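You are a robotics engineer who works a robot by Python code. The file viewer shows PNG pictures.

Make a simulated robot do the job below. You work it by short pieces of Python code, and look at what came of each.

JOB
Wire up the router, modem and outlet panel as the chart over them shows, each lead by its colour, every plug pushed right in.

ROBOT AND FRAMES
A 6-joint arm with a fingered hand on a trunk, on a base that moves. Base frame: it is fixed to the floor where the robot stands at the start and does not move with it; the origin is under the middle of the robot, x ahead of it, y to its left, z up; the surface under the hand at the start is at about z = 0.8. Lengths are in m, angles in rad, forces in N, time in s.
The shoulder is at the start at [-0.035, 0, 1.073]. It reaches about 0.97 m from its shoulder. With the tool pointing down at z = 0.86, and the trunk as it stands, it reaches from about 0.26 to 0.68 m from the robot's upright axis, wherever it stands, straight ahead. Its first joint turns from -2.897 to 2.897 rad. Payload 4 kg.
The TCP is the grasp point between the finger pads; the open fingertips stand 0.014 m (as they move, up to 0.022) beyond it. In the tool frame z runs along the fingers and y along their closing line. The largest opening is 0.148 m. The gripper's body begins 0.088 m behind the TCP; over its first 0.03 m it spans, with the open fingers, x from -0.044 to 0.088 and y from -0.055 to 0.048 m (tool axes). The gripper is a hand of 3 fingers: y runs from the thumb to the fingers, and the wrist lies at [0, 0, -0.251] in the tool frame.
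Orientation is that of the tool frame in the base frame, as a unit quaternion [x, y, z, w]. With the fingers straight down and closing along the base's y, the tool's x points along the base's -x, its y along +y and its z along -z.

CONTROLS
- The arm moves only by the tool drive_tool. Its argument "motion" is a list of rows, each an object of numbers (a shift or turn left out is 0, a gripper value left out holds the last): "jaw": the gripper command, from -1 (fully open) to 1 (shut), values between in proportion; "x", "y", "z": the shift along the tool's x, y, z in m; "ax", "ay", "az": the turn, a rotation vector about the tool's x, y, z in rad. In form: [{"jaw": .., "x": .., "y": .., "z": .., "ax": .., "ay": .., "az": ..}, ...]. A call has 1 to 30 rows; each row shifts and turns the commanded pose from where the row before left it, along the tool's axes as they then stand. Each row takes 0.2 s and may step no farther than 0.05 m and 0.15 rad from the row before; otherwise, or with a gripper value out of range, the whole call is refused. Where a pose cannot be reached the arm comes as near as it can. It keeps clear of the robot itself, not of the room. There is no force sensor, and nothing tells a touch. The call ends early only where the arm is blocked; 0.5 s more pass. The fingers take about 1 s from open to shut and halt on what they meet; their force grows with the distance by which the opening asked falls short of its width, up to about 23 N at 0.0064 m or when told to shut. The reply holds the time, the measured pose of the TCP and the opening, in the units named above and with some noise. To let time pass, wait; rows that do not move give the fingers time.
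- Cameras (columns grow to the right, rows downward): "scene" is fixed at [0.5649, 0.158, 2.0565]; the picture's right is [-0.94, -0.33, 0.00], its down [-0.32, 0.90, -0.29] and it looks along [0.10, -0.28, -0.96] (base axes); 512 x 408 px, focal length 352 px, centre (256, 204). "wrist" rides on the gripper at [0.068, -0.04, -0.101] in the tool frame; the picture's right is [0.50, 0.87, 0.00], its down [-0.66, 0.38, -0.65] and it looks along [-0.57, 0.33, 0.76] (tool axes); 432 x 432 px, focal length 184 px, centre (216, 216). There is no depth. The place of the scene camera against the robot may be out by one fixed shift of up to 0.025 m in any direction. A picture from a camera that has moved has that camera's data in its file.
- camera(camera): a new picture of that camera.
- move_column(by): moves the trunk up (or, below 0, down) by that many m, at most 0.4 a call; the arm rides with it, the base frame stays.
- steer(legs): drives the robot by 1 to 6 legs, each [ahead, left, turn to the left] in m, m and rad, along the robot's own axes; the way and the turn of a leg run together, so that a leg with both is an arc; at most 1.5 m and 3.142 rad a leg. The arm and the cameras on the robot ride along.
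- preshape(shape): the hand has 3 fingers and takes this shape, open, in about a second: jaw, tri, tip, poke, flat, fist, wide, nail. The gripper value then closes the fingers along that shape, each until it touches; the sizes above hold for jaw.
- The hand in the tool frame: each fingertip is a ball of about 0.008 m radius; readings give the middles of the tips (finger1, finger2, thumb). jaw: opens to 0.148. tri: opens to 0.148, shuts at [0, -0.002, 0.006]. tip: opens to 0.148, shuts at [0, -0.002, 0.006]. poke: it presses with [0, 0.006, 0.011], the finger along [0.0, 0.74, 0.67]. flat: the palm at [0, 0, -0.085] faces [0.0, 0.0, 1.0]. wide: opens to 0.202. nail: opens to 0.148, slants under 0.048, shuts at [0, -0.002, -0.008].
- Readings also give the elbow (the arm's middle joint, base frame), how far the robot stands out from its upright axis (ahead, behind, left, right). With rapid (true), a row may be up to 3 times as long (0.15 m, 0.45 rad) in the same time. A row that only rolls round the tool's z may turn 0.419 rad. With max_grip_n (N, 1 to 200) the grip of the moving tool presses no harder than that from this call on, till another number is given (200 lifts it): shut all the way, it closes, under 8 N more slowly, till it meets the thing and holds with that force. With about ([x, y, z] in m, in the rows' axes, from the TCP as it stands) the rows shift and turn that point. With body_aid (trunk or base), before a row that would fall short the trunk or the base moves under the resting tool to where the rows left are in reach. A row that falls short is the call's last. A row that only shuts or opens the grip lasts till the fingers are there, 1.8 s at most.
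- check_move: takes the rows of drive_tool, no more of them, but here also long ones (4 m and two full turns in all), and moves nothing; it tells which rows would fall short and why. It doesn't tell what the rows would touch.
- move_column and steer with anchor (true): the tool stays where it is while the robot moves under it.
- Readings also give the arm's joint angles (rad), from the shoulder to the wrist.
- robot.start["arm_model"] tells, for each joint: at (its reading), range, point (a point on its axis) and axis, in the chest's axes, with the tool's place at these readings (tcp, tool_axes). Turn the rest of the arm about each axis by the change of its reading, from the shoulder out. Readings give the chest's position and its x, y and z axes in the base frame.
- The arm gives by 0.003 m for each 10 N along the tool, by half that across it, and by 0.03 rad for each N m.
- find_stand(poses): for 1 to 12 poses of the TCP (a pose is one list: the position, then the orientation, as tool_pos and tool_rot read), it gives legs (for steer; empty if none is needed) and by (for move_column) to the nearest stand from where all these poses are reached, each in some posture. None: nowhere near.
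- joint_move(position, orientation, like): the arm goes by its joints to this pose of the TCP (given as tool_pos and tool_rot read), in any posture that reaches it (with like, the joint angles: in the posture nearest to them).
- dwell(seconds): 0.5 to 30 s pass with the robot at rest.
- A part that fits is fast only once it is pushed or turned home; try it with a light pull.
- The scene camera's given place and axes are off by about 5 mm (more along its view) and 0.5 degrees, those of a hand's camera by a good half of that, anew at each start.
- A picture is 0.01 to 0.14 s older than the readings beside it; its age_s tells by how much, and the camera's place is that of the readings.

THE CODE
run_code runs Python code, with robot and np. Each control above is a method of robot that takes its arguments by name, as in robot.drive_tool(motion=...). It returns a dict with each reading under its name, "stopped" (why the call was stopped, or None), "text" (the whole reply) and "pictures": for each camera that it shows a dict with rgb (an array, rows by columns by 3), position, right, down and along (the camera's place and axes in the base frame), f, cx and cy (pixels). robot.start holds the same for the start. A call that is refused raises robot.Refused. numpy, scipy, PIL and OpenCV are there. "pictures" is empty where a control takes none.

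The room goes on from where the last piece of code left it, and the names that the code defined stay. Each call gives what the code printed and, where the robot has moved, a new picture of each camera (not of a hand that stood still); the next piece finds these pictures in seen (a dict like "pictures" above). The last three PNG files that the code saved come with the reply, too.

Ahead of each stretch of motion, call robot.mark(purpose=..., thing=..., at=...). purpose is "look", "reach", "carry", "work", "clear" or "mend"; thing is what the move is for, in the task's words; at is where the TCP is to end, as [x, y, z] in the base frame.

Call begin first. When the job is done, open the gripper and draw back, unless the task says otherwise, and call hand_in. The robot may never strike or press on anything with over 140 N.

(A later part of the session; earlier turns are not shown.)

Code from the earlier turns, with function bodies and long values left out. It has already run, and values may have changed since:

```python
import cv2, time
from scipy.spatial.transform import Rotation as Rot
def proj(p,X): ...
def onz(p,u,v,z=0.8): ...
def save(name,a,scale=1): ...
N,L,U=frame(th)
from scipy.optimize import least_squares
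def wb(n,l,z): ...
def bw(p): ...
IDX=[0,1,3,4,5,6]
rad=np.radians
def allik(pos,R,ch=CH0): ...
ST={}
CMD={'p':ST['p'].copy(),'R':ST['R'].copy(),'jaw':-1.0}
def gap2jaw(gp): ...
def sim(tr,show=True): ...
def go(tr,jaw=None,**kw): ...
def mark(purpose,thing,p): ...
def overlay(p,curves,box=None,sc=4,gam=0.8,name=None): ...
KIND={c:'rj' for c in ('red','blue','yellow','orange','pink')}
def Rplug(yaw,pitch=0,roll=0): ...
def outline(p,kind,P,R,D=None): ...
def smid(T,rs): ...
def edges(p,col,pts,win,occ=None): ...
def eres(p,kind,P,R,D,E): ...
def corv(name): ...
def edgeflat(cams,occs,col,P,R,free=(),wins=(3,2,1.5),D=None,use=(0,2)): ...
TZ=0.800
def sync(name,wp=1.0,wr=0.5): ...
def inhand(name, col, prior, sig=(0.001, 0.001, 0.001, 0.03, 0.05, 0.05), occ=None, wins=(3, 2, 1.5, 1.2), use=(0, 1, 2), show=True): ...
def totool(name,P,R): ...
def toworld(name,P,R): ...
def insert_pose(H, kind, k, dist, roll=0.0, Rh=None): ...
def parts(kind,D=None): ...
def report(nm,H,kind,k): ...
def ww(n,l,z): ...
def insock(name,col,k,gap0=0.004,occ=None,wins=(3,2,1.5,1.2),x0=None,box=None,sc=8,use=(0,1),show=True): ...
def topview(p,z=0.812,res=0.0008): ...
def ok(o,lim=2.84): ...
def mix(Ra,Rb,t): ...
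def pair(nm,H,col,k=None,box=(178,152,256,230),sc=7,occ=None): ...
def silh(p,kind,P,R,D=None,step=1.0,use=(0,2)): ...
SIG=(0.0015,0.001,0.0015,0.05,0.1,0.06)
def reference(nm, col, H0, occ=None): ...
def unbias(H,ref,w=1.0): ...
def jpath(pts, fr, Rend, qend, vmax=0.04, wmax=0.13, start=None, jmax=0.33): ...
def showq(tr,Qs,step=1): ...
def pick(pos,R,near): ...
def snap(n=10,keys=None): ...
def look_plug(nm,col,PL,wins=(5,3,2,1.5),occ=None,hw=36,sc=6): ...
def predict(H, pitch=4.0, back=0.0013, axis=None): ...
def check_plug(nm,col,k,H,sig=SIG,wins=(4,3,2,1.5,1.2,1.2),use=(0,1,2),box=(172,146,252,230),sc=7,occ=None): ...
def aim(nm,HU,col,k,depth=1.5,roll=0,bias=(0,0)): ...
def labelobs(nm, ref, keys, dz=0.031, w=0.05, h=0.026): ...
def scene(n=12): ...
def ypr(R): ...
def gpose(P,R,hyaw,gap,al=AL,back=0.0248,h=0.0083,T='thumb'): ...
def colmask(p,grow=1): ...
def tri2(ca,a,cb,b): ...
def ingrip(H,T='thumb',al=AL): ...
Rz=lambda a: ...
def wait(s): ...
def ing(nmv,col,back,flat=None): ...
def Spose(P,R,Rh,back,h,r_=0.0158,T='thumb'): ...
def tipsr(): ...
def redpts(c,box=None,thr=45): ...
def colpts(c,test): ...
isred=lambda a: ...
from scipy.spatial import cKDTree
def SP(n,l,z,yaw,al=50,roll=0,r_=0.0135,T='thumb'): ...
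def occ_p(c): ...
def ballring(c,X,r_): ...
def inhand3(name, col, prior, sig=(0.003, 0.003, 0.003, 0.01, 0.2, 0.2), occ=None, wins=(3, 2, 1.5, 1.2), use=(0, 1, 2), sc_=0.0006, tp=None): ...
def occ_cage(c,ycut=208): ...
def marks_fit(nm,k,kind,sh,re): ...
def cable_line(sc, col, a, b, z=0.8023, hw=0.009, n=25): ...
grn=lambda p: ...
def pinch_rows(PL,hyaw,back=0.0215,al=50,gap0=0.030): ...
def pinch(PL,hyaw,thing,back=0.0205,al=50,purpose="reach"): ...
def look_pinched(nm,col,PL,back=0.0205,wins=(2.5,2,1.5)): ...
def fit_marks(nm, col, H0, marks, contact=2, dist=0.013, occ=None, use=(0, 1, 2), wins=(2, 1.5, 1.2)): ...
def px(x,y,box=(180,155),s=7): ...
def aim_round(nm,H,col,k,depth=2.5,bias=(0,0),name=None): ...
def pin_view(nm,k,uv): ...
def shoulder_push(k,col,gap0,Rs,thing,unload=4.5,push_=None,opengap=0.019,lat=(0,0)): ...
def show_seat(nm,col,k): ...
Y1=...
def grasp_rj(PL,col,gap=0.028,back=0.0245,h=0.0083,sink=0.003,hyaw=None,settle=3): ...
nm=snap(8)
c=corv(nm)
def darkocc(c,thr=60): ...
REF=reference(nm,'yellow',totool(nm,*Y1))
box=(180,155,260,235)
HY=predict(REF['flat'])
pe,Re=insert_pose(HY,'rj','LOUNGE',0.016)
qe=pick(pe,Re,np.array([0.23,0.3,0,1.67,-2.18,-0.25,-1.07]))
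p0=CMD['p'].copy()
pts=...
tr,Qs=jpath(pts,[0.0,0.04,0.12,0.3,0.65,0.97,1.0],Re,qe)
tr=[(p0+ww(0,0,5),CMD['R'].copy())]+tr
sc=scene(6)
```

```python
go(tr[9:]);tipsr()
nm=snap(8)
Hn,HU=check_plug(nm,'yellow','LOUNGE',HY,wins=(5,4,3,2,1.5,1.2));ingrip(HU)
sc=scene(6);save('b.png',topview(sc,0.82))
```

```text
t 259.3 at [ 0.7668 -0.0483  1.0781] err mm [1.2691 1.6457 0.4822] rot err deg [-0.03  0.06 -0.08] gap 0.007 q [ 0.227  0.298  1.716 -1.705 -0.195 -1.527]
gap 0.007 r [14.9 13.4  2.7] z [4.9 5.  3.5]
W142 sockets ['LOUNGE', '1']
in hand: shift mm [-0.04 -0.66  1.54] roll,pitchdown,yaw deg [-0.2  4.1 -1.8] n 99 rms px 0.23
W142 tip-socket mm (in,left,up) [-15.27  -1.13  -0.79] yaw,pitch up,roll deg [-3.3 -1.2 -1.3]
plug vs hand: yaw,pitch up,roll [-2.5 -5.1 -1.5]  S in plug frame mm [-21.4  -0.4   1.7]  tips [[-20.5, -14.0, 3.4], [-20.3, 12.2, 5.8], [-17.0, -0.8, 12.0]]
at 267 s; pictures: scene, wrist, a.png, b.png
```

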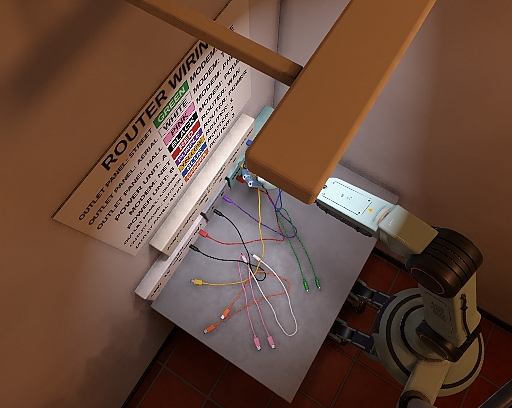

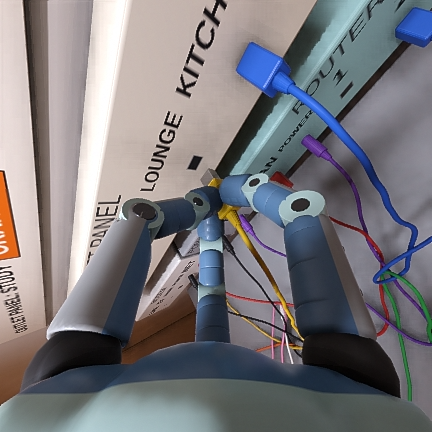

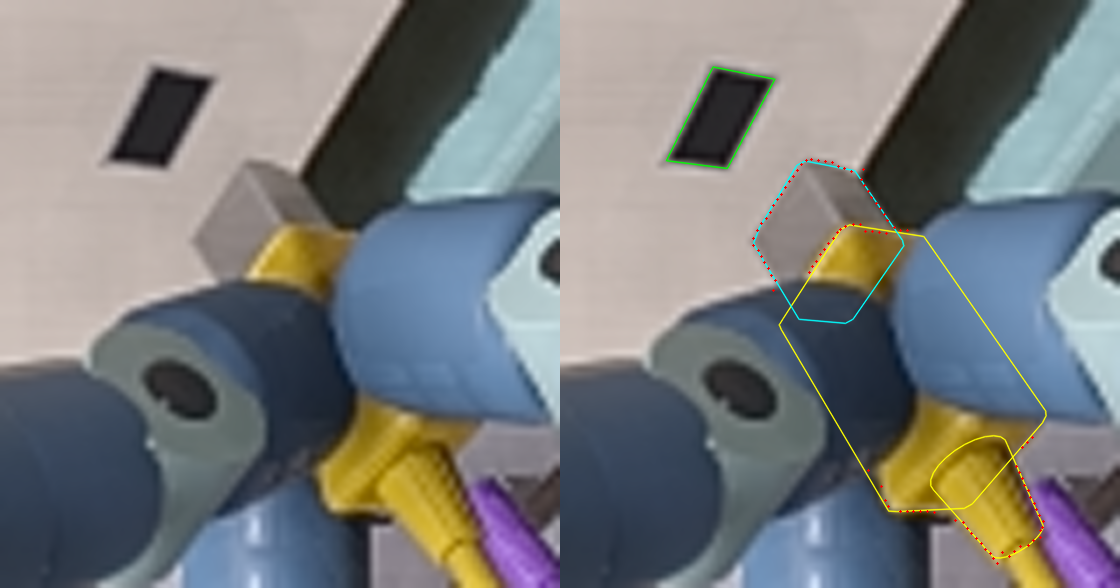

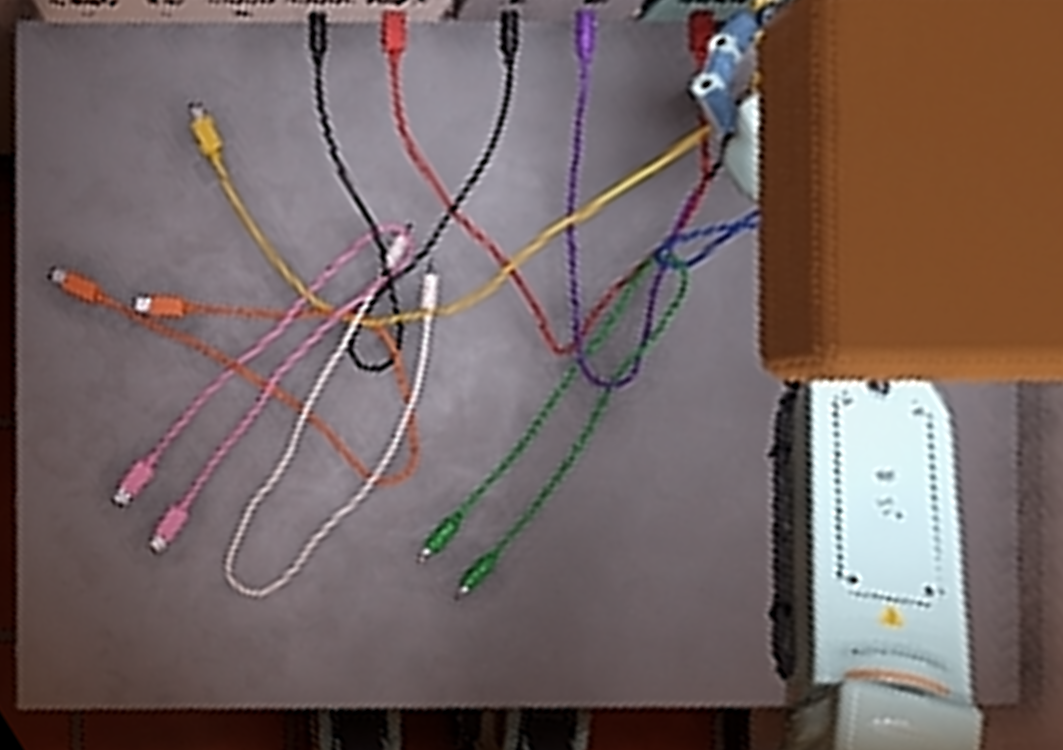

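```python
nm=snap(6)
Hn,HU=check_plug(nm,'yellow','LOUNGE',Hn)
aim(nm,HU,'yellow','LOUNGE',depth=1.8,bias=(0,0.5))
nm=snap(8)
Hn2,HU2=check_plug(nm,'yellow','LOUNGE',Hn,use=(0,1));report(nm,HU,'rj','LOUNGE');sync(nm,0,0)
```

```text
W143 sockets ['LOUNGE', '1']
in hand: shift mm [-1.   -1.09 -2.16] roll,pitchdown,yaw deg [-0.1 -2.   0.7] n 30 rms px 0.26
W143 tip-socket mm (in,left,up) [-16.5   -1.79  -1.66] yaw,pitch up,roll deg [-2.6  0.8 -1.3]
sync mm [ 0.4289  0.8681 -0.7377] deg [0.02 0.12 0.  ]
t 272.5 at [ 0.7844 -0.0479  1.0814] err mm [-0.0389  1.09    1.867 ] rot err deg [-0.14 -0.09  0.03] gap 0.0 q [ 0.241  0.346  1.618 -1.929 -0.271 -1.319]
W144 sockets ['LOUNGE', '1']
in hand: shift mm [ 0.35 -0.34 -0.22] roll,pitchdown,yaw deg [ 0.  -2.1  0.9] n 13 rms px 0.25
W144 tip-socket mm (in,left,up) [ 2.48 -0.09  1.9 ] yaw,pitch up,roll deg [ 0.9  2.2 -0.2]
W144 tip-socket mm (in,left,up) [ 2.14 -0.3   0.92] yaw,pitch up,roll deg [ 0.   0.2 -0.3]
sync mm [ 0.3036 -0.2324  0.3327] deg [-0.21 -0.12  0.02]
at 276 s; pictures: scene, wrist, a.png
```

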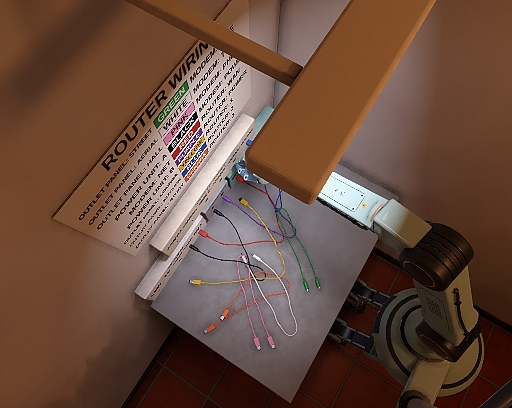

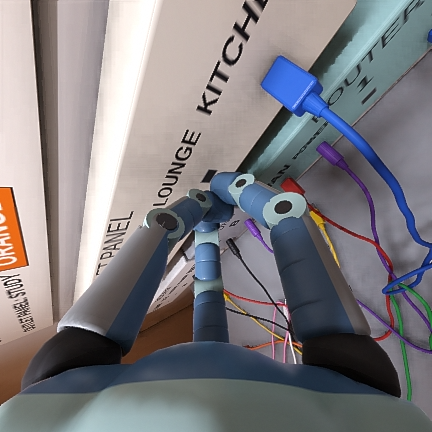

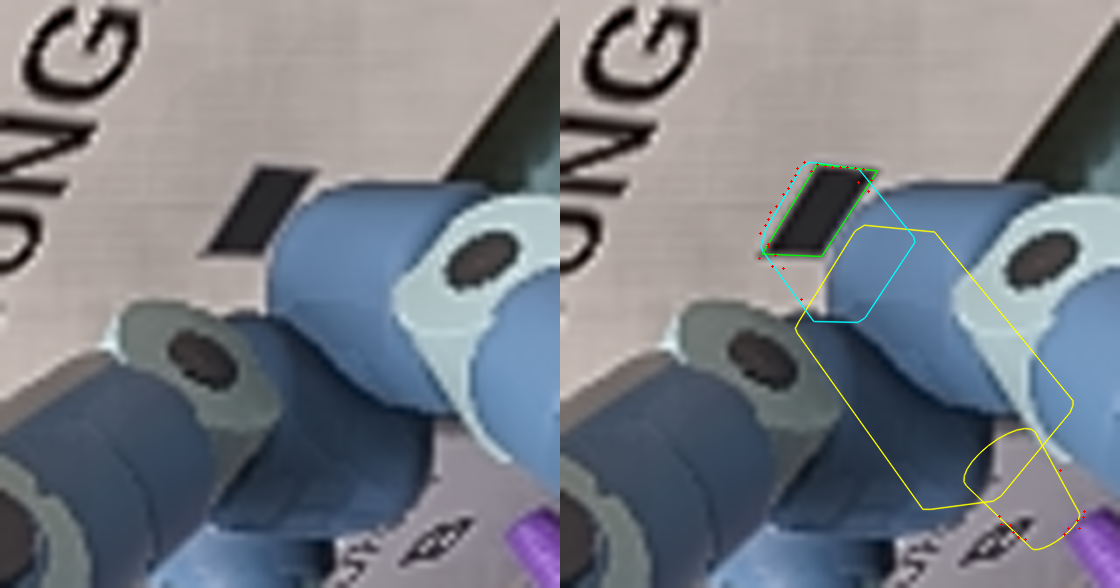

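```python
sc=scene(10);save('a.png',topview(sc,0.806))
c=corv(nm);save('b.png',overlay(c,[],(250,130,432,400),4,gam=0.7))
r=robot.camera(camera='wrist');print(r['time'] if 'time' in r else r['text'][:60])
```

```text
taken
at 284 s; pictures: a.png, b.png
```

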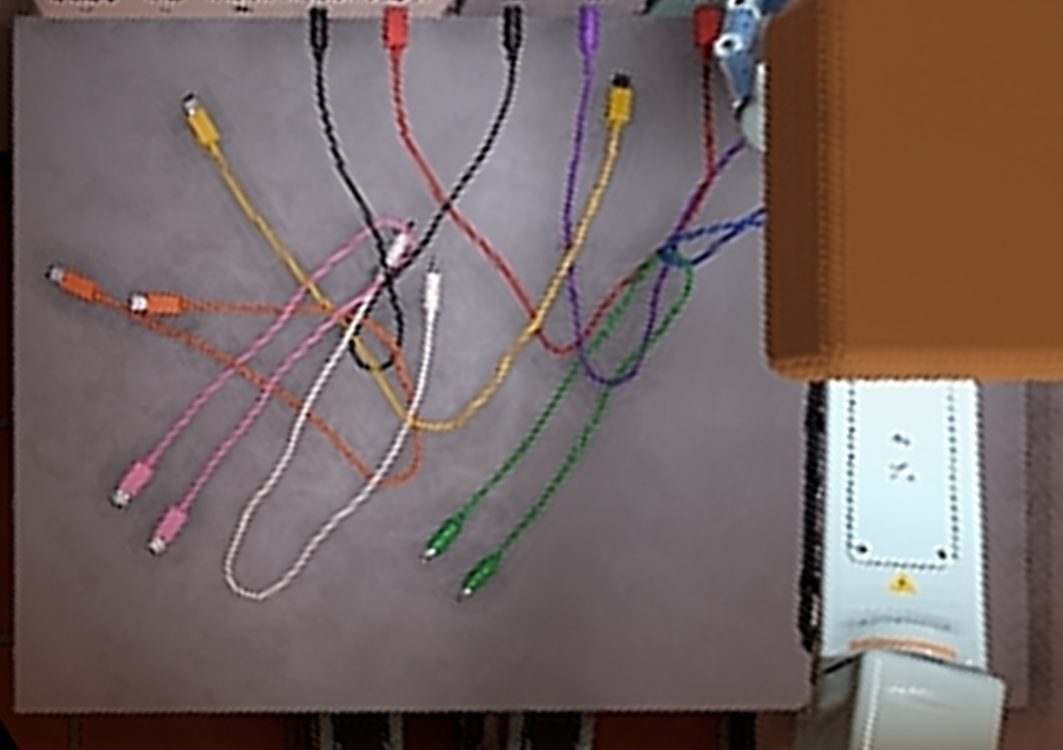

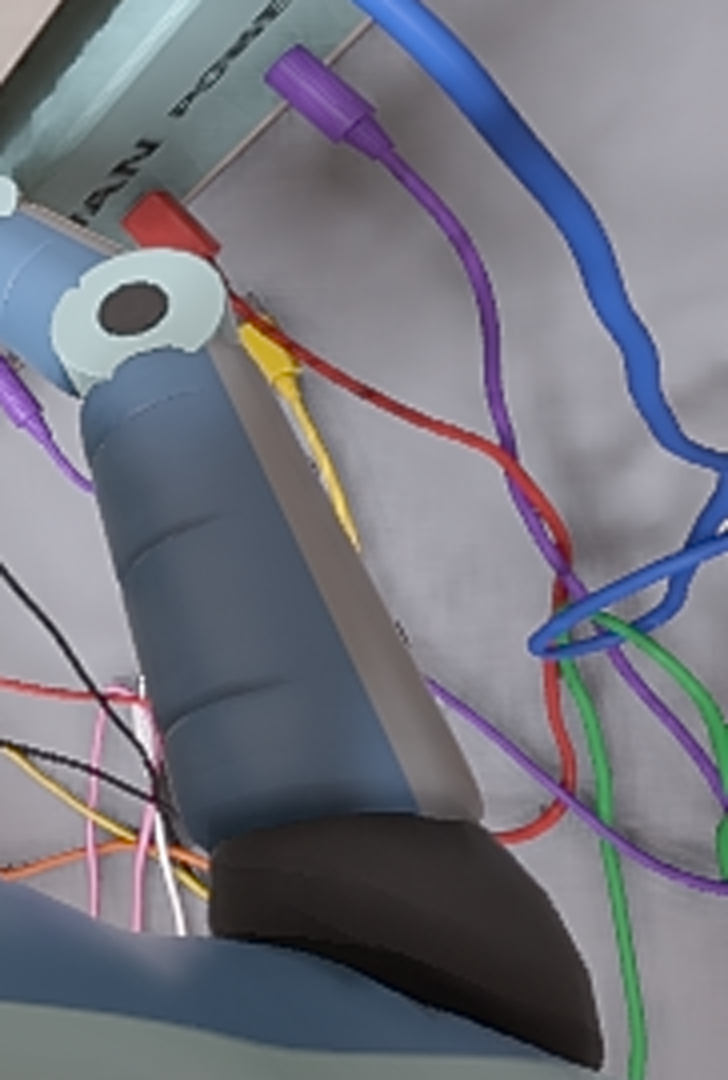

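```python
def sp(x,y,z=0.806): return proj(sc,wb(0.85-0.0008*y,0.48-0.0008*x,z))
print(tri2(sc,sp(619,122),c,np.array([250+284/4,130+372/4])))
print(tri2(sc,sp(621,88),c,np.array([250+250/4,130+325/4])))
isyel=lambda a:(a[...,0]>1.5*a[...,2])&(a[...,1]>1.35*a[...,2])&(a[...,0]>110)&(a[...,1]>0.65*a[...,0])
B=colpts(c,isyel);B=B[(B[:,0]>300)&(B[:,1]<300)];T_=cKDTree(B)
for x,y in [(618,135),(614,155),(606,178),(598,198)]:
    uv=sp(x,y);zs=np.linspace(0.795,0.93,271);X=np.array([onz(sc,*uv,z) for z in zs]);d=T_.query(proj(c,X))[0];i=np.nonzero(d<0.8)[0]
    if len(i): print('  ',bw(X[i].mean(0)).round(4),'span mm',round((zs[i].max()-zs[i].min())*1000,1))
save('a.png',np.hstack([overlay(c,[],(295,190,355,280),8,gam=0.7),overlay(sc,[],(228,186,268,231),16,gam=0.7)]))
```

```text
[ 0.755  -0.0134  0.8106  0.8648]
[ 0.7802 -0.0159  0.8092  0.3064]
   [ 0.7394 -0.0108  0.8208] span mm 9.5
   [ 0.7228 -0.0065  0.8255] span mm 11.0
   [ 0.7048 -0.0004  0.8248] span mm 11.5
   [0.6892 0.0057 0.8238] span mm 11.5
at 284 s; pictures: a.png
```

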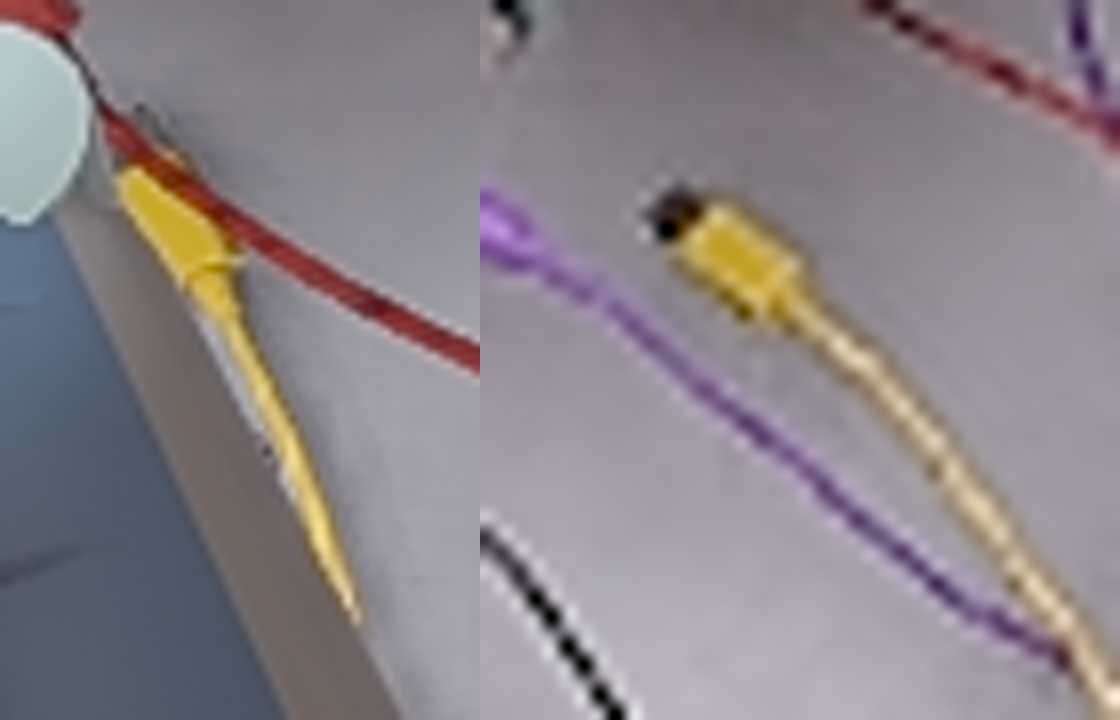

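```python
Y1=(wb(0.7805,-0.016,0.8062),Rplug(rad(-5)))
for y in (-16,-12,-8,-5,-2,1,4):
    print(y,[q[IDX].round(2).tolist() for q in allik(*gpose(*Y1,y,0.028),ST['ch'])])
B=colpts(c,isred);B=B[(B[:,0]>300)];T_=cKDTree(B)
for x,y in [(709,80),(711,120),(711,160),(700,200),(685,230)]:
    uv=sp(x,y);zs=np.linspace(0.795,0.95,311);X=np.array([onz(sc,*uv,z) for z in zs]);d=T_.query(proj(c,X))[0];i=np.nonzero(d<0.8)[0]
    if len(i): print(' red ',bw(X[i].mean(0)).round(4),'span mm',round((zs[i].max()-zs[i].min())*1000,1))
```

```text
-16 [[0.04, 0.74, 1.78, -2.7, 0.43, -0.24], [0.04, 0.74, 1.78, 0.44, -0.43, 2.9]]
-12 []
-8 []
-5 []
-2 [[0.13, 0.73, 1.79, -0.21, -0.43, -2.99]]
1 [[0.15, 0.73, 1.78, -0.34, -0.44, -2.92], [0.15, 0.73, 1.78, 2.8, 0.44, 0.23]]
4 [[0.17, 0.74, 1.78, -0.47, -0.45, -2.84], [0.17, 0.74, 1.78, 2.67, 0.45, 0.3]]
 red  [ 0.7614 -0.052   0.9228] span mm 2.5
 red  [ 0.7338 -0.0559  0.9148] span mm 6.5
 red  [ 0.7081 -0.0624  0.8932] span mm 7.5
 red  [ 0.6816 -0.0615  0.8685] span mm 7.0
 red  [ 0.6605 -0.0544  0.8535] span mm 8.0
at 284 s; pictures: none, as the robot has not moved
```

```python
sync(nm)
pg,Rg=gpose(*Y1,0.5,0.028);ph=pg+ww(-2,0,22)
qe=pick(ph,Rg,np.array([0.15,0.73,0,1.78,-0.34,-0.44,-2.92]))
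pts=[CMD['p']+ww(-18,2,-3),wb(0.748,-0.02,1.0),wb(0.742,-0.0145,0.92),wb(0.749,-0.0145,0.87),ph]
tr,Qs=jpath(pts,[0.03,0.55,0.92,0.98,1.0],Rg,qe)
showq(tr,Qs);print(ok(sim(tr,False)))
```

```text
sync mm [ 0.3036 -0.2324  0.3327] deg [-0.21 -0.12  0.02]
[ 0.25  0.31  1.69 -1.86 -0.28 -1.39] [ 0.766 -0.046  1.076] wrist [ 0.57 -0.06  1.23] z [ 0.79  0.05 -0.61]
[ 0.25  0.32  1.76 -1.55 -0.31 -1.69] [ 0.755 -0.034  1.05 ] wrist [ 0.56 -0.06  1.2 ] z [ 0.79  0.09 -0.6 ]
[ 0.24  0.35  1.82 -1.25 -0.33 -2.  ] [ 0.751 -0.024  1.02 ] wrist [ 0.55 -0.05  1.17] z [ 0.8   0.1  -0.59]
[ 0.22  0.39  1.87 -0.94 -0.36 -2.31] [ 0.747 -0.019  0.987] wrist [ 0.54 -0.04  1.13] z [ 0.81  0.09 -0.58]
[ 0.19  0.45  1.9  -0.64 -0.38 -2.6 ] [ 0.743 -0.016  0.952] wrist [ 0.54 -0.03  1.1 ] z [ 0.81  0.06 -0.59]
[ 0.17  0.51  1.9  -0.46 -0.4  -2.79] [ 0.742 -0.015  0.915] wrist [ 0.54 -0.02  1.07] z [ 0.8   0.02 -0.6 ]
[ 0.16  0.6   1.86 -0.39 -0.4  -2.86] [ 0.747 -0.015  0.878] wrist [ 0.55 -0.02  1.04] z [ 0.78  0.01 -0.63]
[ 0.15  0.66  1.83 -0.36 -0.4  -2.89] [ 0.753 -0.014  0.853] wrist [ 0.56 -0.02  1.01] z [ 0.77  0.01 -0.64]
[ 0.15  0.68  1.81 -0.35 -0.41 -2.9 ] [ 0.756 -0.014  0.842] wrist [ 0.56 -0.02  1.  ] z [ 0.77  0.01 -0.64]
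True
at 284 s; pictures: none, as the robot has not moved
```

```python
mark("mend","yellow lead's plug",pg)
go(tr,jaw=[None,gap2jaw(0.016)]+[None]*(len(tr)-4)+[gap2jaw(0.028),None],max_grip_n=200)
nm=snap(5)
save('b.png',corv(nm)['rgb'],2)
Y1=look_plug(nm,'yellow',Y1,wins=(8,6,4,3,2,1.5));sync(nm)
```

```text
t 286.6 at [ 0.7549 -0.0123  0.8426] err mm [-1.4797  1.5526  0.2028] rot err deg [-0.16  0.02  0.06] gap 0.027 q [ 0.147  0.677  1.813 -0.339 -0.407 -2.909]
W145 sockets []
yellow front [ 0.7843 -0.0167  0.8062] yaw -15.4 table 0.8 {} rms px 0.29 [48]
sync mm [-1.7216  1.5137  0.0233] deg [-0.13  0.07  0.12]
at 287 s; pictures: scene, wrist, b.png, a.png
```

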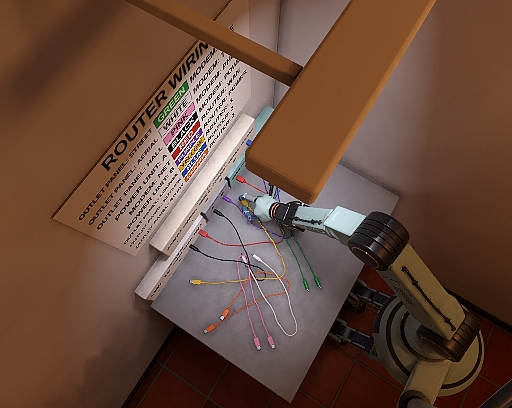

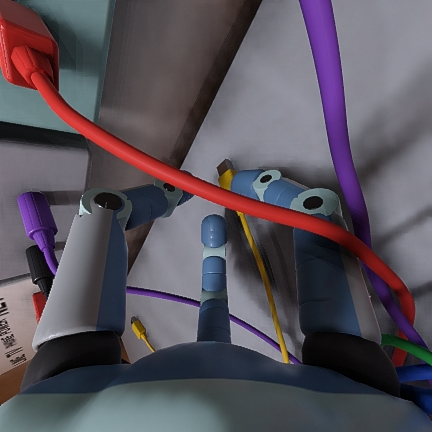

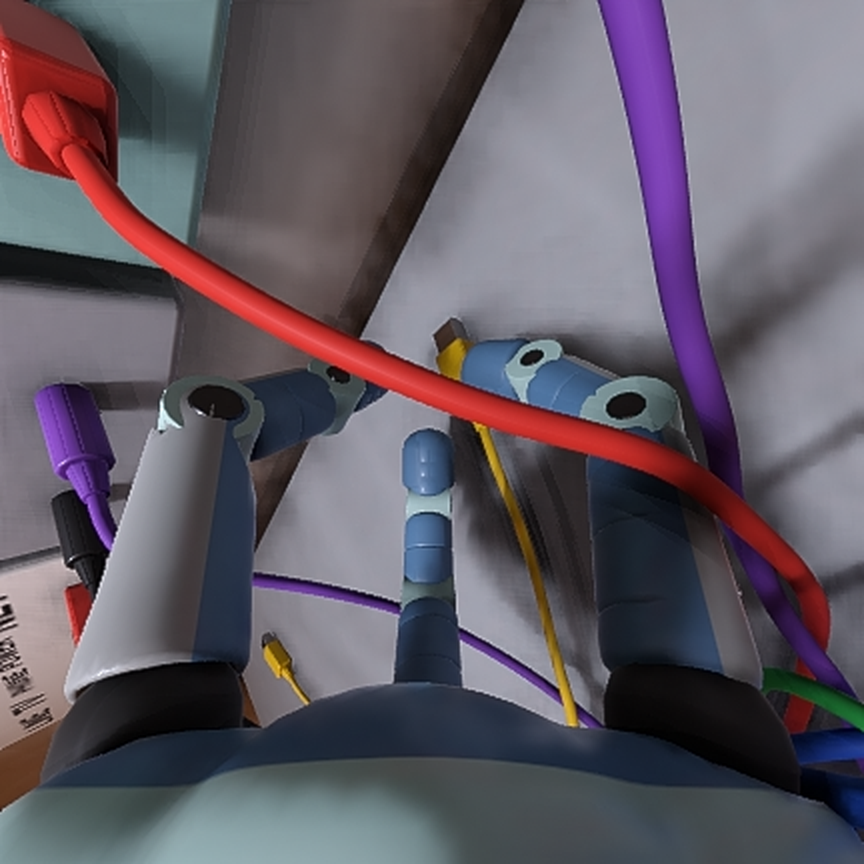

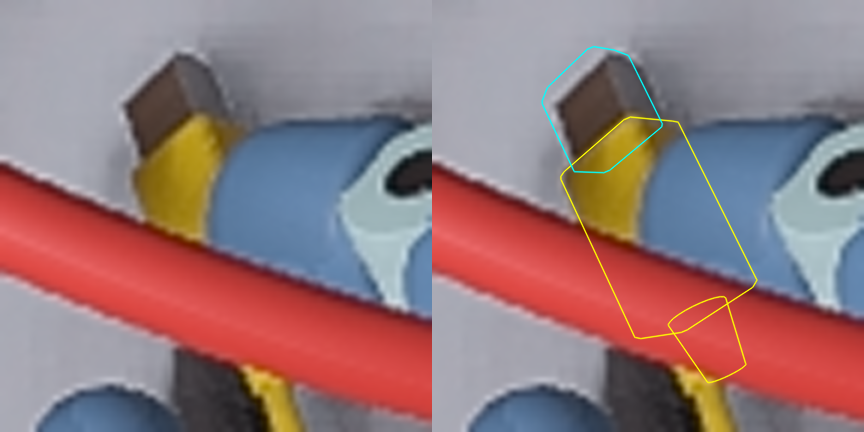

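```python
c=corv(nm);occ=(colmask(c,1).astype(bool)|cv2.dilate(isred(c['rgb'].astype(float)).astype(np.uint8),np.ones((5,5),np.uint8)).astype(bool))
Ya=look_plug(nm,'yellow',(Y1[0]-Y1[1][:,0]*0.0012-Y1[1][:,1]*0.0006,Y1[1]),wins=(1.2,1.2,1.2),occ=occ)
P,R,_=edgeflat([c],[occ],'yellow',*Ya,use=(0,1,2),wins=(1.2,1.2))
Hf=inhand(nm,'yellow',totool(nm,P,R),sig=(0.002,0.002,0.0015,0.05,0.15,0.1),occ=occ,wins=(1.2,1.2));Pf,Rf=toworld(nm,*Hf);print(bw(Pf),ypr(Rf))
bx=(205,150,265,230)
save('a.png',np.hstack([overlay(c,outline(c,'rj',P,R),bx,8,gam=0.6),overlay(c,outline(c,'rj',Pf,Rf),bx,8,gam=0.6)]))
print([bw(onz(c,u,v,0.804)).round(4) for u,v in [(243,213),(253,246),(266,285),(283,350)]])
```

```text
yellow front [ 0.7843 -0.0167  0.8062] yaw -14.3 table 0.8 {} rms px 0.16 [27]
yellow front [ 0.7841 -0.0171  0.8062] yaw -16.0 table 0.8 {} rms px 0.3 [57]
in hand: shift mm [0.69 1.33 0.43] roll,pitchdown,yaw deg [-0.2  7.8  0.4] n 70 rms px 0.21
[ 0.785  -0.0158  0.8039] [-15.7  -7.8  -0.2]
[array([ 0.7506, -0.0037,  0.804 ]), array([0.7245, 0.0088, 0.804 ]), array([0.6942, 0.0222, 0.804 ]), array([0.6475, 0.0475, 0.804 ])]
at 287 s; pictures: a.png
```

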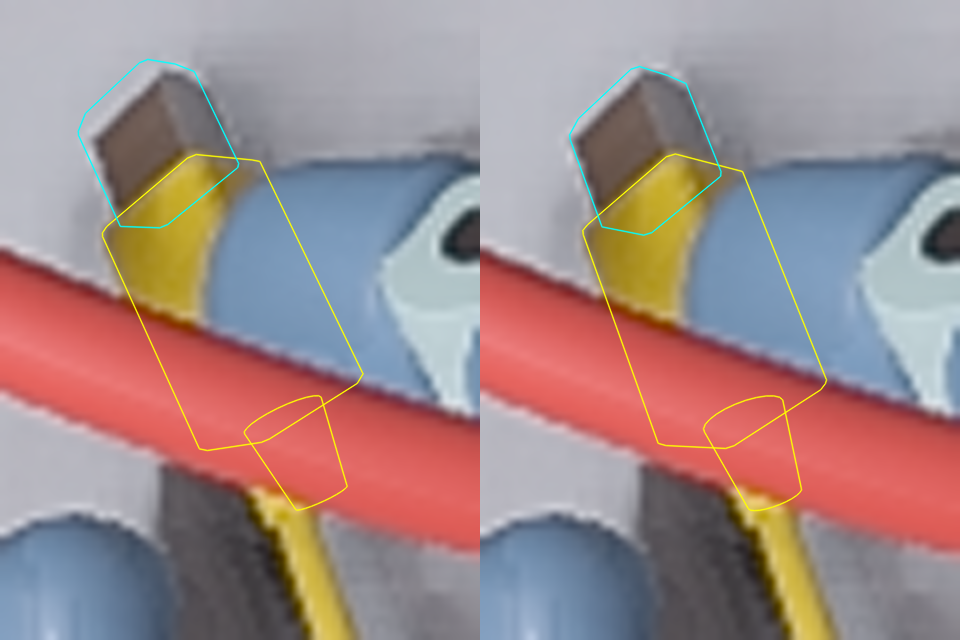

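```python
def tiltfit(nm,col,P,R,occ,pitch0=-10,marks=(),wins=(2,1.5,1.2,1.2),use=(0,1,2),sy=0.1):
    c=corv(nm);kind=KIND[col];V=np.vstack(parts(kind));p_=bw(P);x0=np.r_[p_[0],p_[1],rad(ypr(R)[0]),rad(pitch0),0.];x=x0.copy();sg=np.array([0.004,0.004,sy,0.15,0.04])
    def un(x):
        R=Rplug(x[2])@Rot.from_euler('YX',[-x[3],x[4]]).as_matrix();return wb(x[0],x[1],TZ-(V@R.T)[:,2].min()),R
    for win in wins:
        P,R=un(x);E=edges(c,col,silh(c,kind,P,R,use=use),win,occ)
        def f(x):
            P,R=un(x);return np.r_[eres(c,kind,P,R,None,E)*0.6,(x-x0)/sg,np.concatenate([[]]+[(proj(cm,P+R[:,0]*a)-uv)/s_ for cm,a,uv,s_ in marks])]
        s=least_squares(f,x,x_scale=sg);x=s.x
    P,R=un(x);print(bw(P),ypr(R),'n',len(E),'rms',(0.5*np.sqrt(np.mean(s.fun[:len(E)]**2))).round(2),s.fun[len(E):].round(1));return P,R
P,R=tiltfit(nm,'yellow',wb(0.7825,-0.0165,0.806),Rplug(rad(-7)),occ,pitch0=-12,marks=[(c,-0.0368,np.array([205+283/8,150+500/8]),0.7)])
save('a.png',np.hstack([overlay(c,[],bx,8,gam=0.6),overlay(c,outline(c,'rj',P,R),bx,8,gam=0.6)]))
print('S site',bw(P-R[:,0]*0.0225))
```

```text
[ 0.7824 -0.0171  0.807 ] [-12.8 -14.4   0.2] n 68 rms 0.2 [-0.  -0.1 -1.  -0.3  0.1  0.7  0.7]
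S site [ 0.7612 -0.0122  0.8125]
at 287 s; pictures: a.png
```

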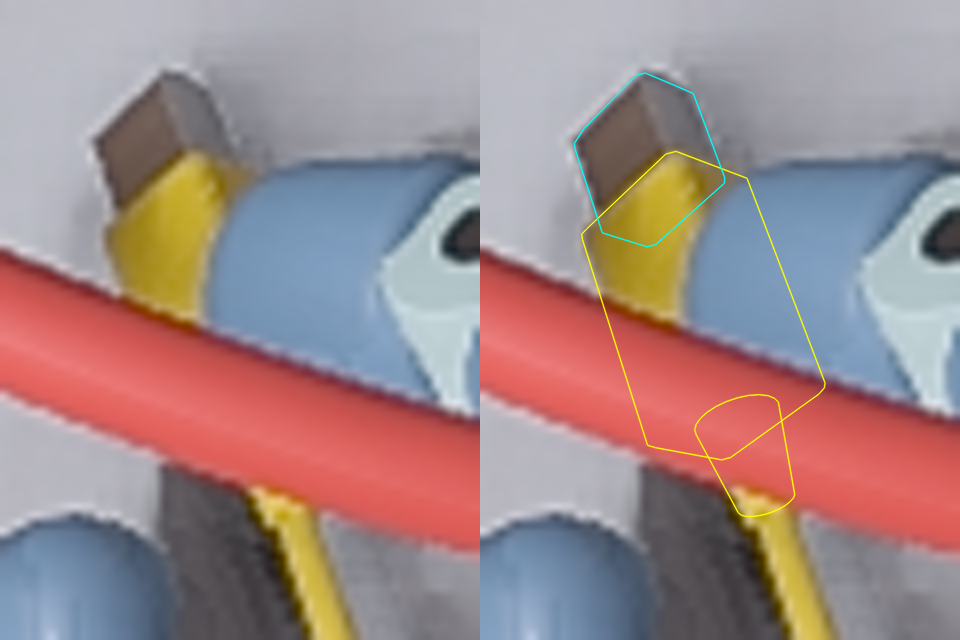

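```python
Y1=(P,R);Sx=bw(P-R[:,0]*0.0205);Rh=CMD['R'].copy()
def Spos(n,l,z,Rh,r_): return wb(n,l,z)-Rh@smid('thumb',r_)
p1=Spos(Sx[0],Sx[1],0.8102,Rh,0.0174)
tr=[(p1+ww(-1,0,10),Rh),(p1+U*0.002,Rh),(p1,Rh),(p1,Rh),(p1,Rh)]
print(bw(p1-CMD['p'])*1000,ok(sim(tr,False)))
mark("mend","yellow lead's plug",p1)
go(tr,jaw=[None]*3+[gap2jaw(0.0115)]*2,max_grip_n=8);tipsr()
nm=snap(5);c=corv(nm);tipsr()
occ=(colmask(c,1).astype(bool)|cv2.dilate(isred(c['rgb'].astype(float)).astype(np.uint8),np.ones((5,5),np.uint8)).astype(bool))
Hn=inhand(nm,'yellow',totool(nm,*Y1),sig=(0.002,0.002,0.002,0.05,0.12,0.12),occ=occ,wins=(4,3,2,1.5,1.2));ingrip(Hn)
P,R=toworld(nm,*Hn);print(bw(P),ypr(R))
box=(180,155,260,235)
save('a.png',np.hstack([overlay(c,[],box,7,gam=0.6),overlay(c,outline(c,'rj',P,R),box,7,gam=0.6)]));save('b.png',c['rgb'],2)
```

```text
[  9.5717  -0.3227 -21.8285] True
t 288.8 at [ 0.7653 -0.0126  0.8212] err mm [1.0958 0.082  0.608 ] rot err deg [-0.1  -0.01  0.  ] gap 0.0156 q [ 0.143  0.742  1.758 -0.325 -0.414 -2.922]
gap 0.0156 r [13.8 15.3  8.2] z [4.2 3.3 2.3]
W146 sockets []
gap 0.0156 r [13.8 15.3  8.2] z [4.2 3.3 2.3]
in hand: shift mm [ 0.02 -0.97  2.43] roll,pitchdown,yaw deg [-2.  -2.7  5. ] n 105 rms px 0.26
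plug vs hand: yaw,pitch up,roll [ -8.3 -11.7  -0.5]  S in plug frame mm [-18.9  -0.2  -3.8]  tips [[-16.9, -12.9, 0.2], [-21.4, 14.3, 0.3], [-14.3, 0.8, 12.3]]
[ 0.7833 -0.0165  0.8102] [ -7.6 -11.7  -0.6]
at 289 s; pictures: scene, wrist, a.png, b.png
```

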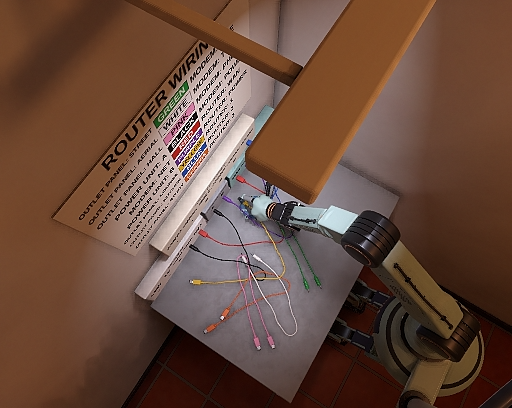

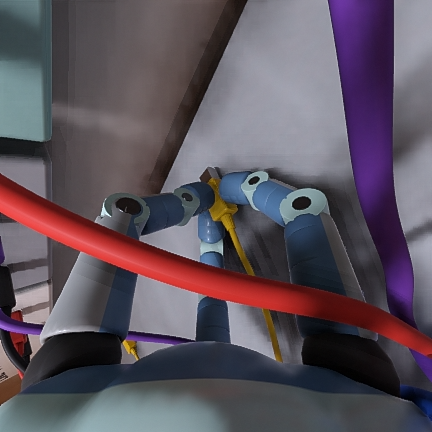

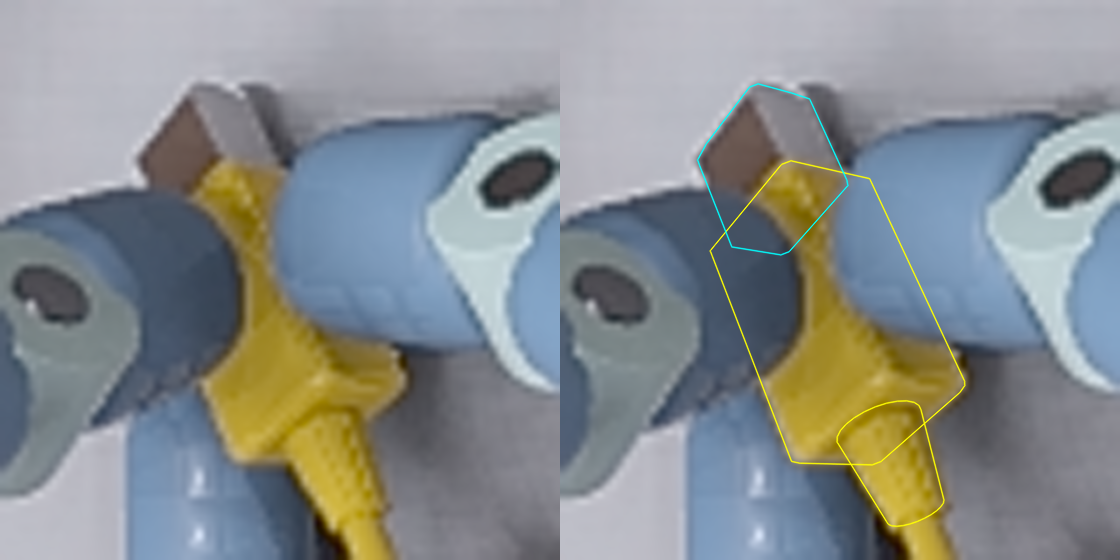

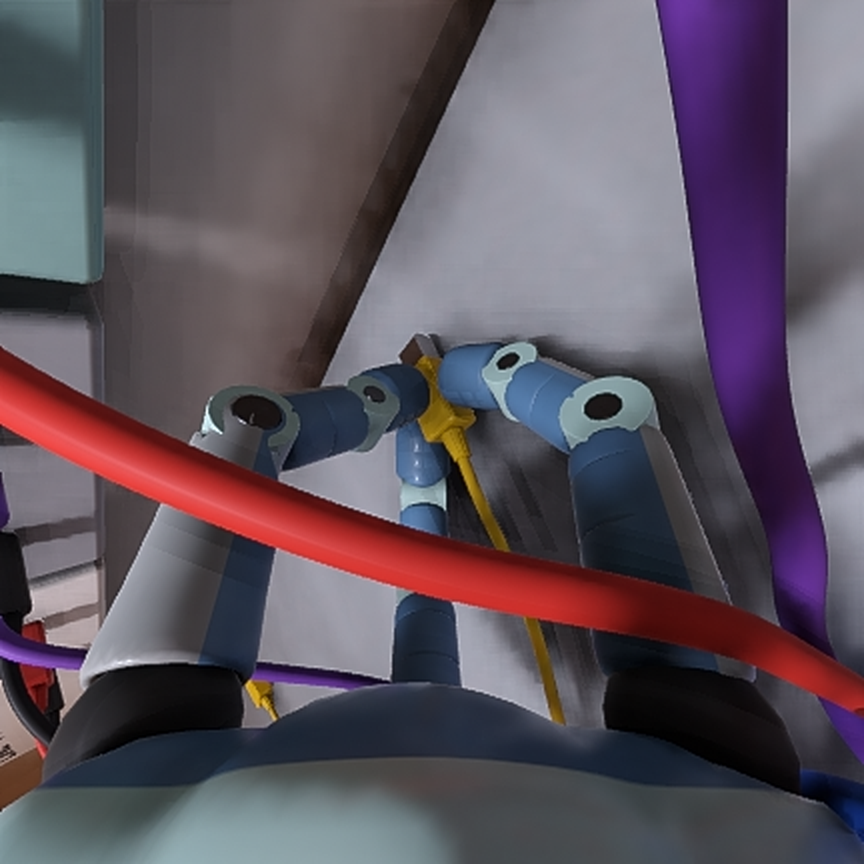

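```python
sync(nm);HY=Hn
pe,Re=insert_pose(HY,'rj','LOUNGE',0.015)
sols=allik(pe,Re,ST['ch']);print([q[IDX].round(2).tolist() for q in sols])
qe=pick(pe,Re,np.array([0.27,0.3,0,1.7,-1.3,-0.45,-2.0]))
p0=CMD['p'].copy()
pts=[p0+ww(-3,0,12),wb(0.750,-0.0135,0.875),wb(0.742,-0.0135,0.93),wb(0.745,-0.02,1.0),pe+ww(-14,6,-14),pe]
tr,Qs=jpath(pts,[0.0,0.02,0.1,0.5,0.95,1.0],Re,qe)
showq(tr,Qs);print(ok(sim(tr,False)))
mark("carry","yellow lead's plug to LOUNGE",pe)
go(tr);tipsr()
nm=snap(5);c=corv(nm);occ=colmask(c,1)
Hn=inhand(nm,'yellow',HY,sig=SIG,occ=occ,wins=(4,3,2,1.5,1.2));ingrip(Hn);report(nm,Hn,'rj','LOUNGE')
save('a.png',pair(nm,Hn,'yellow','LOUNGE',(172,146,252,230),7,occ))
```

```text
sync mm [ 0.8252 -1.4703 -0.2628] deg [-0.05 -0.    0.06]
[[0.3, 0.33, 1.78, -1.17, -0.44, -2.2], [0.3, 0.33, 1.78, 1.97, 0.44, 0.94]]
[ 0.15  0.7   1.8  -0.33 -0.42 -2.92] [ 0.76  -0.014  0.839] wrist [ 0.57 -0.02  1.  ] z [ 0.77  0.01 -0.64]
[ 0.15  0.61  1.86 -0.35 -0.42 -2.91] [ 0.75  -0.014  0.873] wrist [ 0.55 -0.01  1.03] z [ 0.79  0.01 -0.62]
[ 0.16  0.53  1.9  -0.38 -0.42 -2.88] [ 0.744 -0.013  0.908] wrist [ 0.54 -0.02  1.06] z [ 0.8   0.01 -0.6 ]
[ 0.17  0.46  1.93 -0.45 -0.42 -2.82] [ 0.742 -0.014  0.943] wrist [ 0.54 -0.02  1.08] z [ 0.82  0.02 -0.57]
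[ 0.2   0.41  1.93 -0.62 -0.43 -2.67] [ 0.744 -0.017  0.978] wrist [ 0.53 -0.03  1.11] z [ 0.84  0.06 -0.54]
[ 0.24  0.36  1.9  -0.83 -0.43 -2.49] [ 0.746 -0.023  1.013] wrist [ 0.53 -0.05  1.14] z [ 0.85  0.1  -0.51]
[ 0.28  0.33  1.85 -1.06 -0.44 -2.29] [ 0.751 -0.037  1.045] wrist [ 0.54 -0.07  1.17] z [ 0.86  0.12 -0.5 ]
[ 0.3   0.32  1.81 -1.15 -0.44 -2.21] [ 0.759 -0.047  1.065] wrist [ 0.54 -0.08  1.19] z [ 0.87  0.12 -0.49]
[ 0.3   0.33  1.78 -1.17 -0.44 -2.2 ] [ 0.767 -0.05   1.071] wrist [ 0.55 -0.08  1.19] z [ 0.87  0.12 -0.48]
True
t 290.9 at [ 0.7683 -0.0473  1.0728] err mm [0.9167 2.4365 1.5082] rot err deg [ 0.3  -0.17  0.1 ] gap 0.0158 q [ 0.297  0.332  1.777 -1.168 -0.442 -2.197]
gap 0.0158 r [13.8 14.8  8.2] z [4.2 5.8 2.3]
W147 sockets ['LOUNGE', '1']
in hand: shift mm [-0.3   0.31  0.35] roll,pitchdown,yaw deg [-0.1 -1.6  0.6] n 92 rms px 0.27
plug vs hand: yaw,pitch up,roll [ -7.7 -10.   -0.5]  S in plug frame mm [-18.7  -0.5  -4.2]  tips [[-16.7, -13.2, -0.3], [-18.9, 13.6, -1.4], [-13.6, 0.4, 11.8]]
W147 tip-socket mm (in,left,up) [-15.38   2.51   1.52] yaw,pitch up,roll deg [0.6 1.8 0.1]
at 293 s; pictures: scene, wrist, a.png
```

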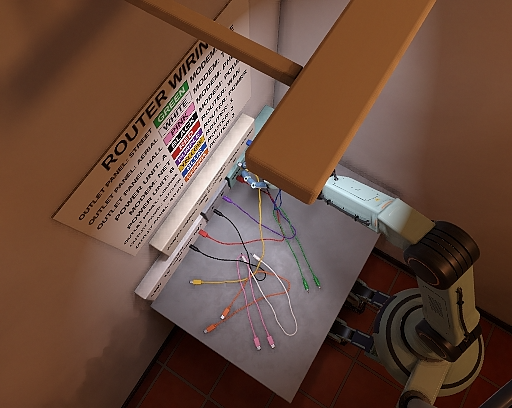

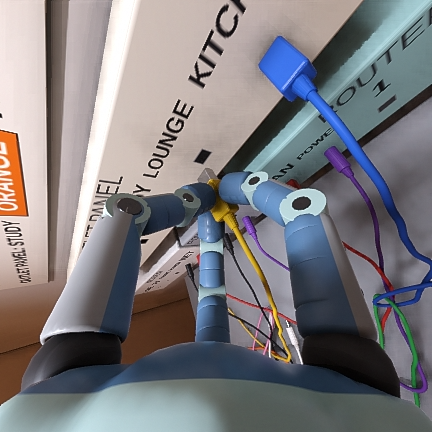

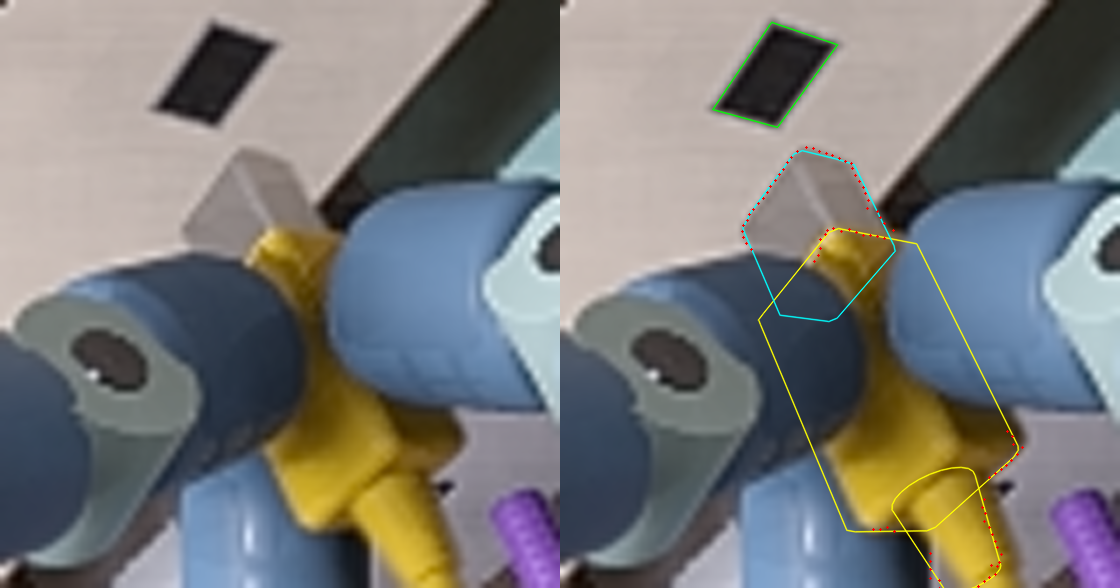

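```python
def halfway(Ha,Hb,w=0.5): return Ha[0]*(1-w)+Hb[0]*w,mix(Ha[1],Hb[1],w)
HU=halfway(Hn,unbias(Hn,REF));report(nm,HU,'rj','LOUNGE')
aim(nm,HU,'yellow','LOUNGE',depth=2.0,bias=(0,0.3));tipsr()
nm=snap(5);c=corv(nm);occ=colmask(c,1)
Hn2=inhand(nm,'yellow',Hn,sig=SIG,occ=occ,wins=(3,2,1.5,1.2),use=(0,1));report(nm,halfway(Hn2,unbias(Hn2,REF)),'rj','LOUNGE');sync(nm,0,0)
save('a.png',pair(nm,Hn2,'yellow','LOUNGE',(172,146,252,230),7,occ))
```

```text
W147 tip-socket mm (in,left,up) [-15.22   2.34   1.99] yaw,pitch up,roll deg [-0.1  3.3 -0.3]
sync mm [-0.0943  1.799   0.1281] deg [ 0.29 -0.16  0.09]
t 294.9 at [ 0.7852 -0.0517  1.0711] err mm [ 0.2873 -1.5022 -0.5462] rot err deg [-0.07 -0.09  0.04] gap 0.0144 q [ 0.291  0.375  1.663 -1.443 -0.4   -1.909]
gap 0.0144 r [13.8 13.7  7.1] z [4.2 3.9 3.9]
W148 sockets []
in hand: shift mm [-0.05  0.05 -1.42] roll,pitchdown,yaw deg [-0.7 -0.3  2.9] n 56 rms px 0.28
W148 tip-socket mm (in,left,up) [ 1.8  -0.28 -1.74] yaw,pitch up,roll deg [ 2.8  0.3 -0.7]
sync mm [-0.0522 -1.9496 -0.8233] deg [-0.09 -0.07 -0.06]
at 295 s; pictures: scene, wrist, a.png
```

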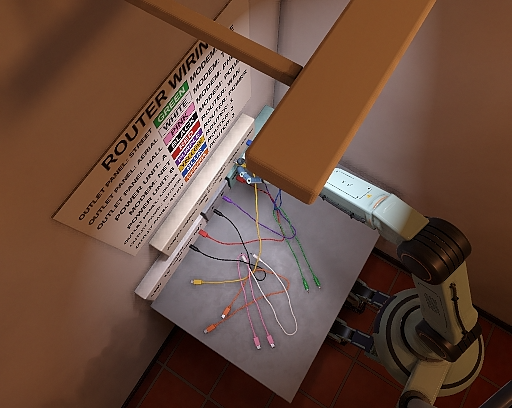

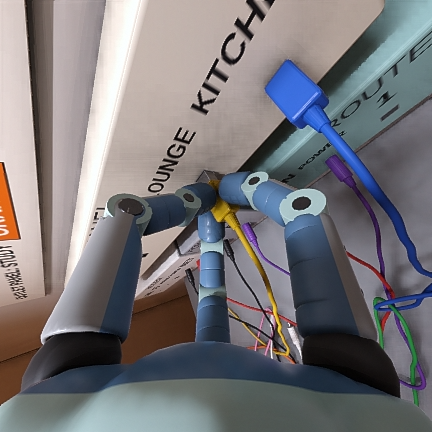

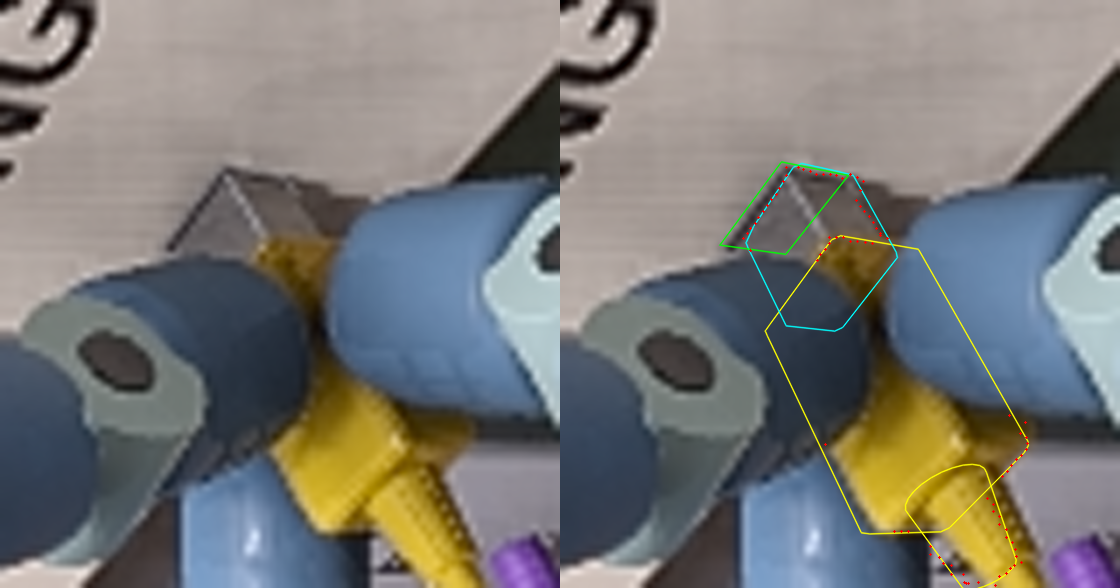

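```python
labelobs(nm,'W147',['LOUNGE','KITCHEN'])
x,P,R,im=insock(nm,'yellow','LOUNGE',gap0=0.012,x0=[0.012,0,0,0,0],wins=(3,2,1.5,1.2));save('b.png',im)
dl=np.clip(x[1]*0.032*1000,-2,2);du=np.clip(x[2]*0.032*1000,-2,2);print('corr left,up',dl,du)
```

```text
label KITCHEN poor 0.78
W148 LOUNGE gap mm 7.66 +- 0.2 yaw,pitch up [-8.4 11. ] [1.2 1.3] off [-0.01 -0.05] n 46 rms 0.31
corr left,up -2.0 2.0
at 295 s; pictures: b.png
```

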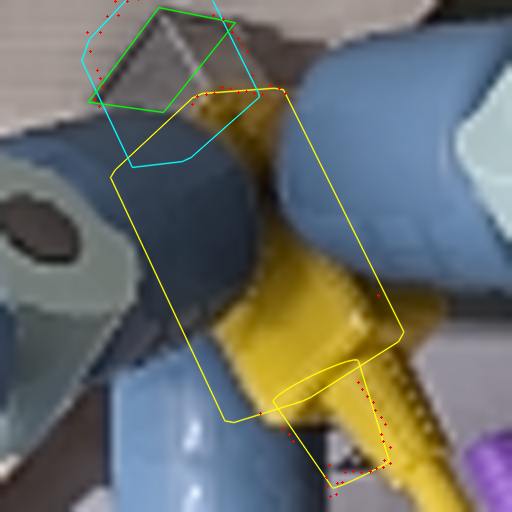

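```python
def push_g(steps,gap=0.006,cap=18):
    p0=CMD['p'].copy();return go([(p0+ww(*d),CMD['R']) for d in steps],jaw=gap2jaw(gap),max_grip_n=cap)
push_g([(0.5,1.2,0.8),(3,1.6,1.2),(8,1.6,1.3),(13,1.6,1.5),(17.5,1.6,1.6)]);tipsr()
nm=snap(5);labelobs(nm,'W147',['LOUNGE','KITCHEN']);show_seat(nm,'yellow','LOUNGE')
```

```text
t 296.3 at [ 0.7965 -0.0488  1.0743] err mm [-5.8614 -0.3401  1.0538] rot err deg [-0.26 -0.02 -0.15] gap 0.0142 q [ 0.281  0.4    1.609 -1.51  -0.384 -1.831]
gap 0.0142 r [14.5 13.7  4.7] z [4.6 3.9 1.7]
W149 sockets ['HALL', 'STUDY']
label LOUNGE poor 0.8
label KITCHEN poor 0.54
[array([-15.6, -14.6,   1.6]), array([-19.5,  11.2,   2.5]), array([-14.4,  -1.6,  11.9])]
sync mm [-4.8139 -2.382   0.6897] deg [-0.19  0.05 -0.13]
at 296 s; pictures: scene, wrist, a.png
```

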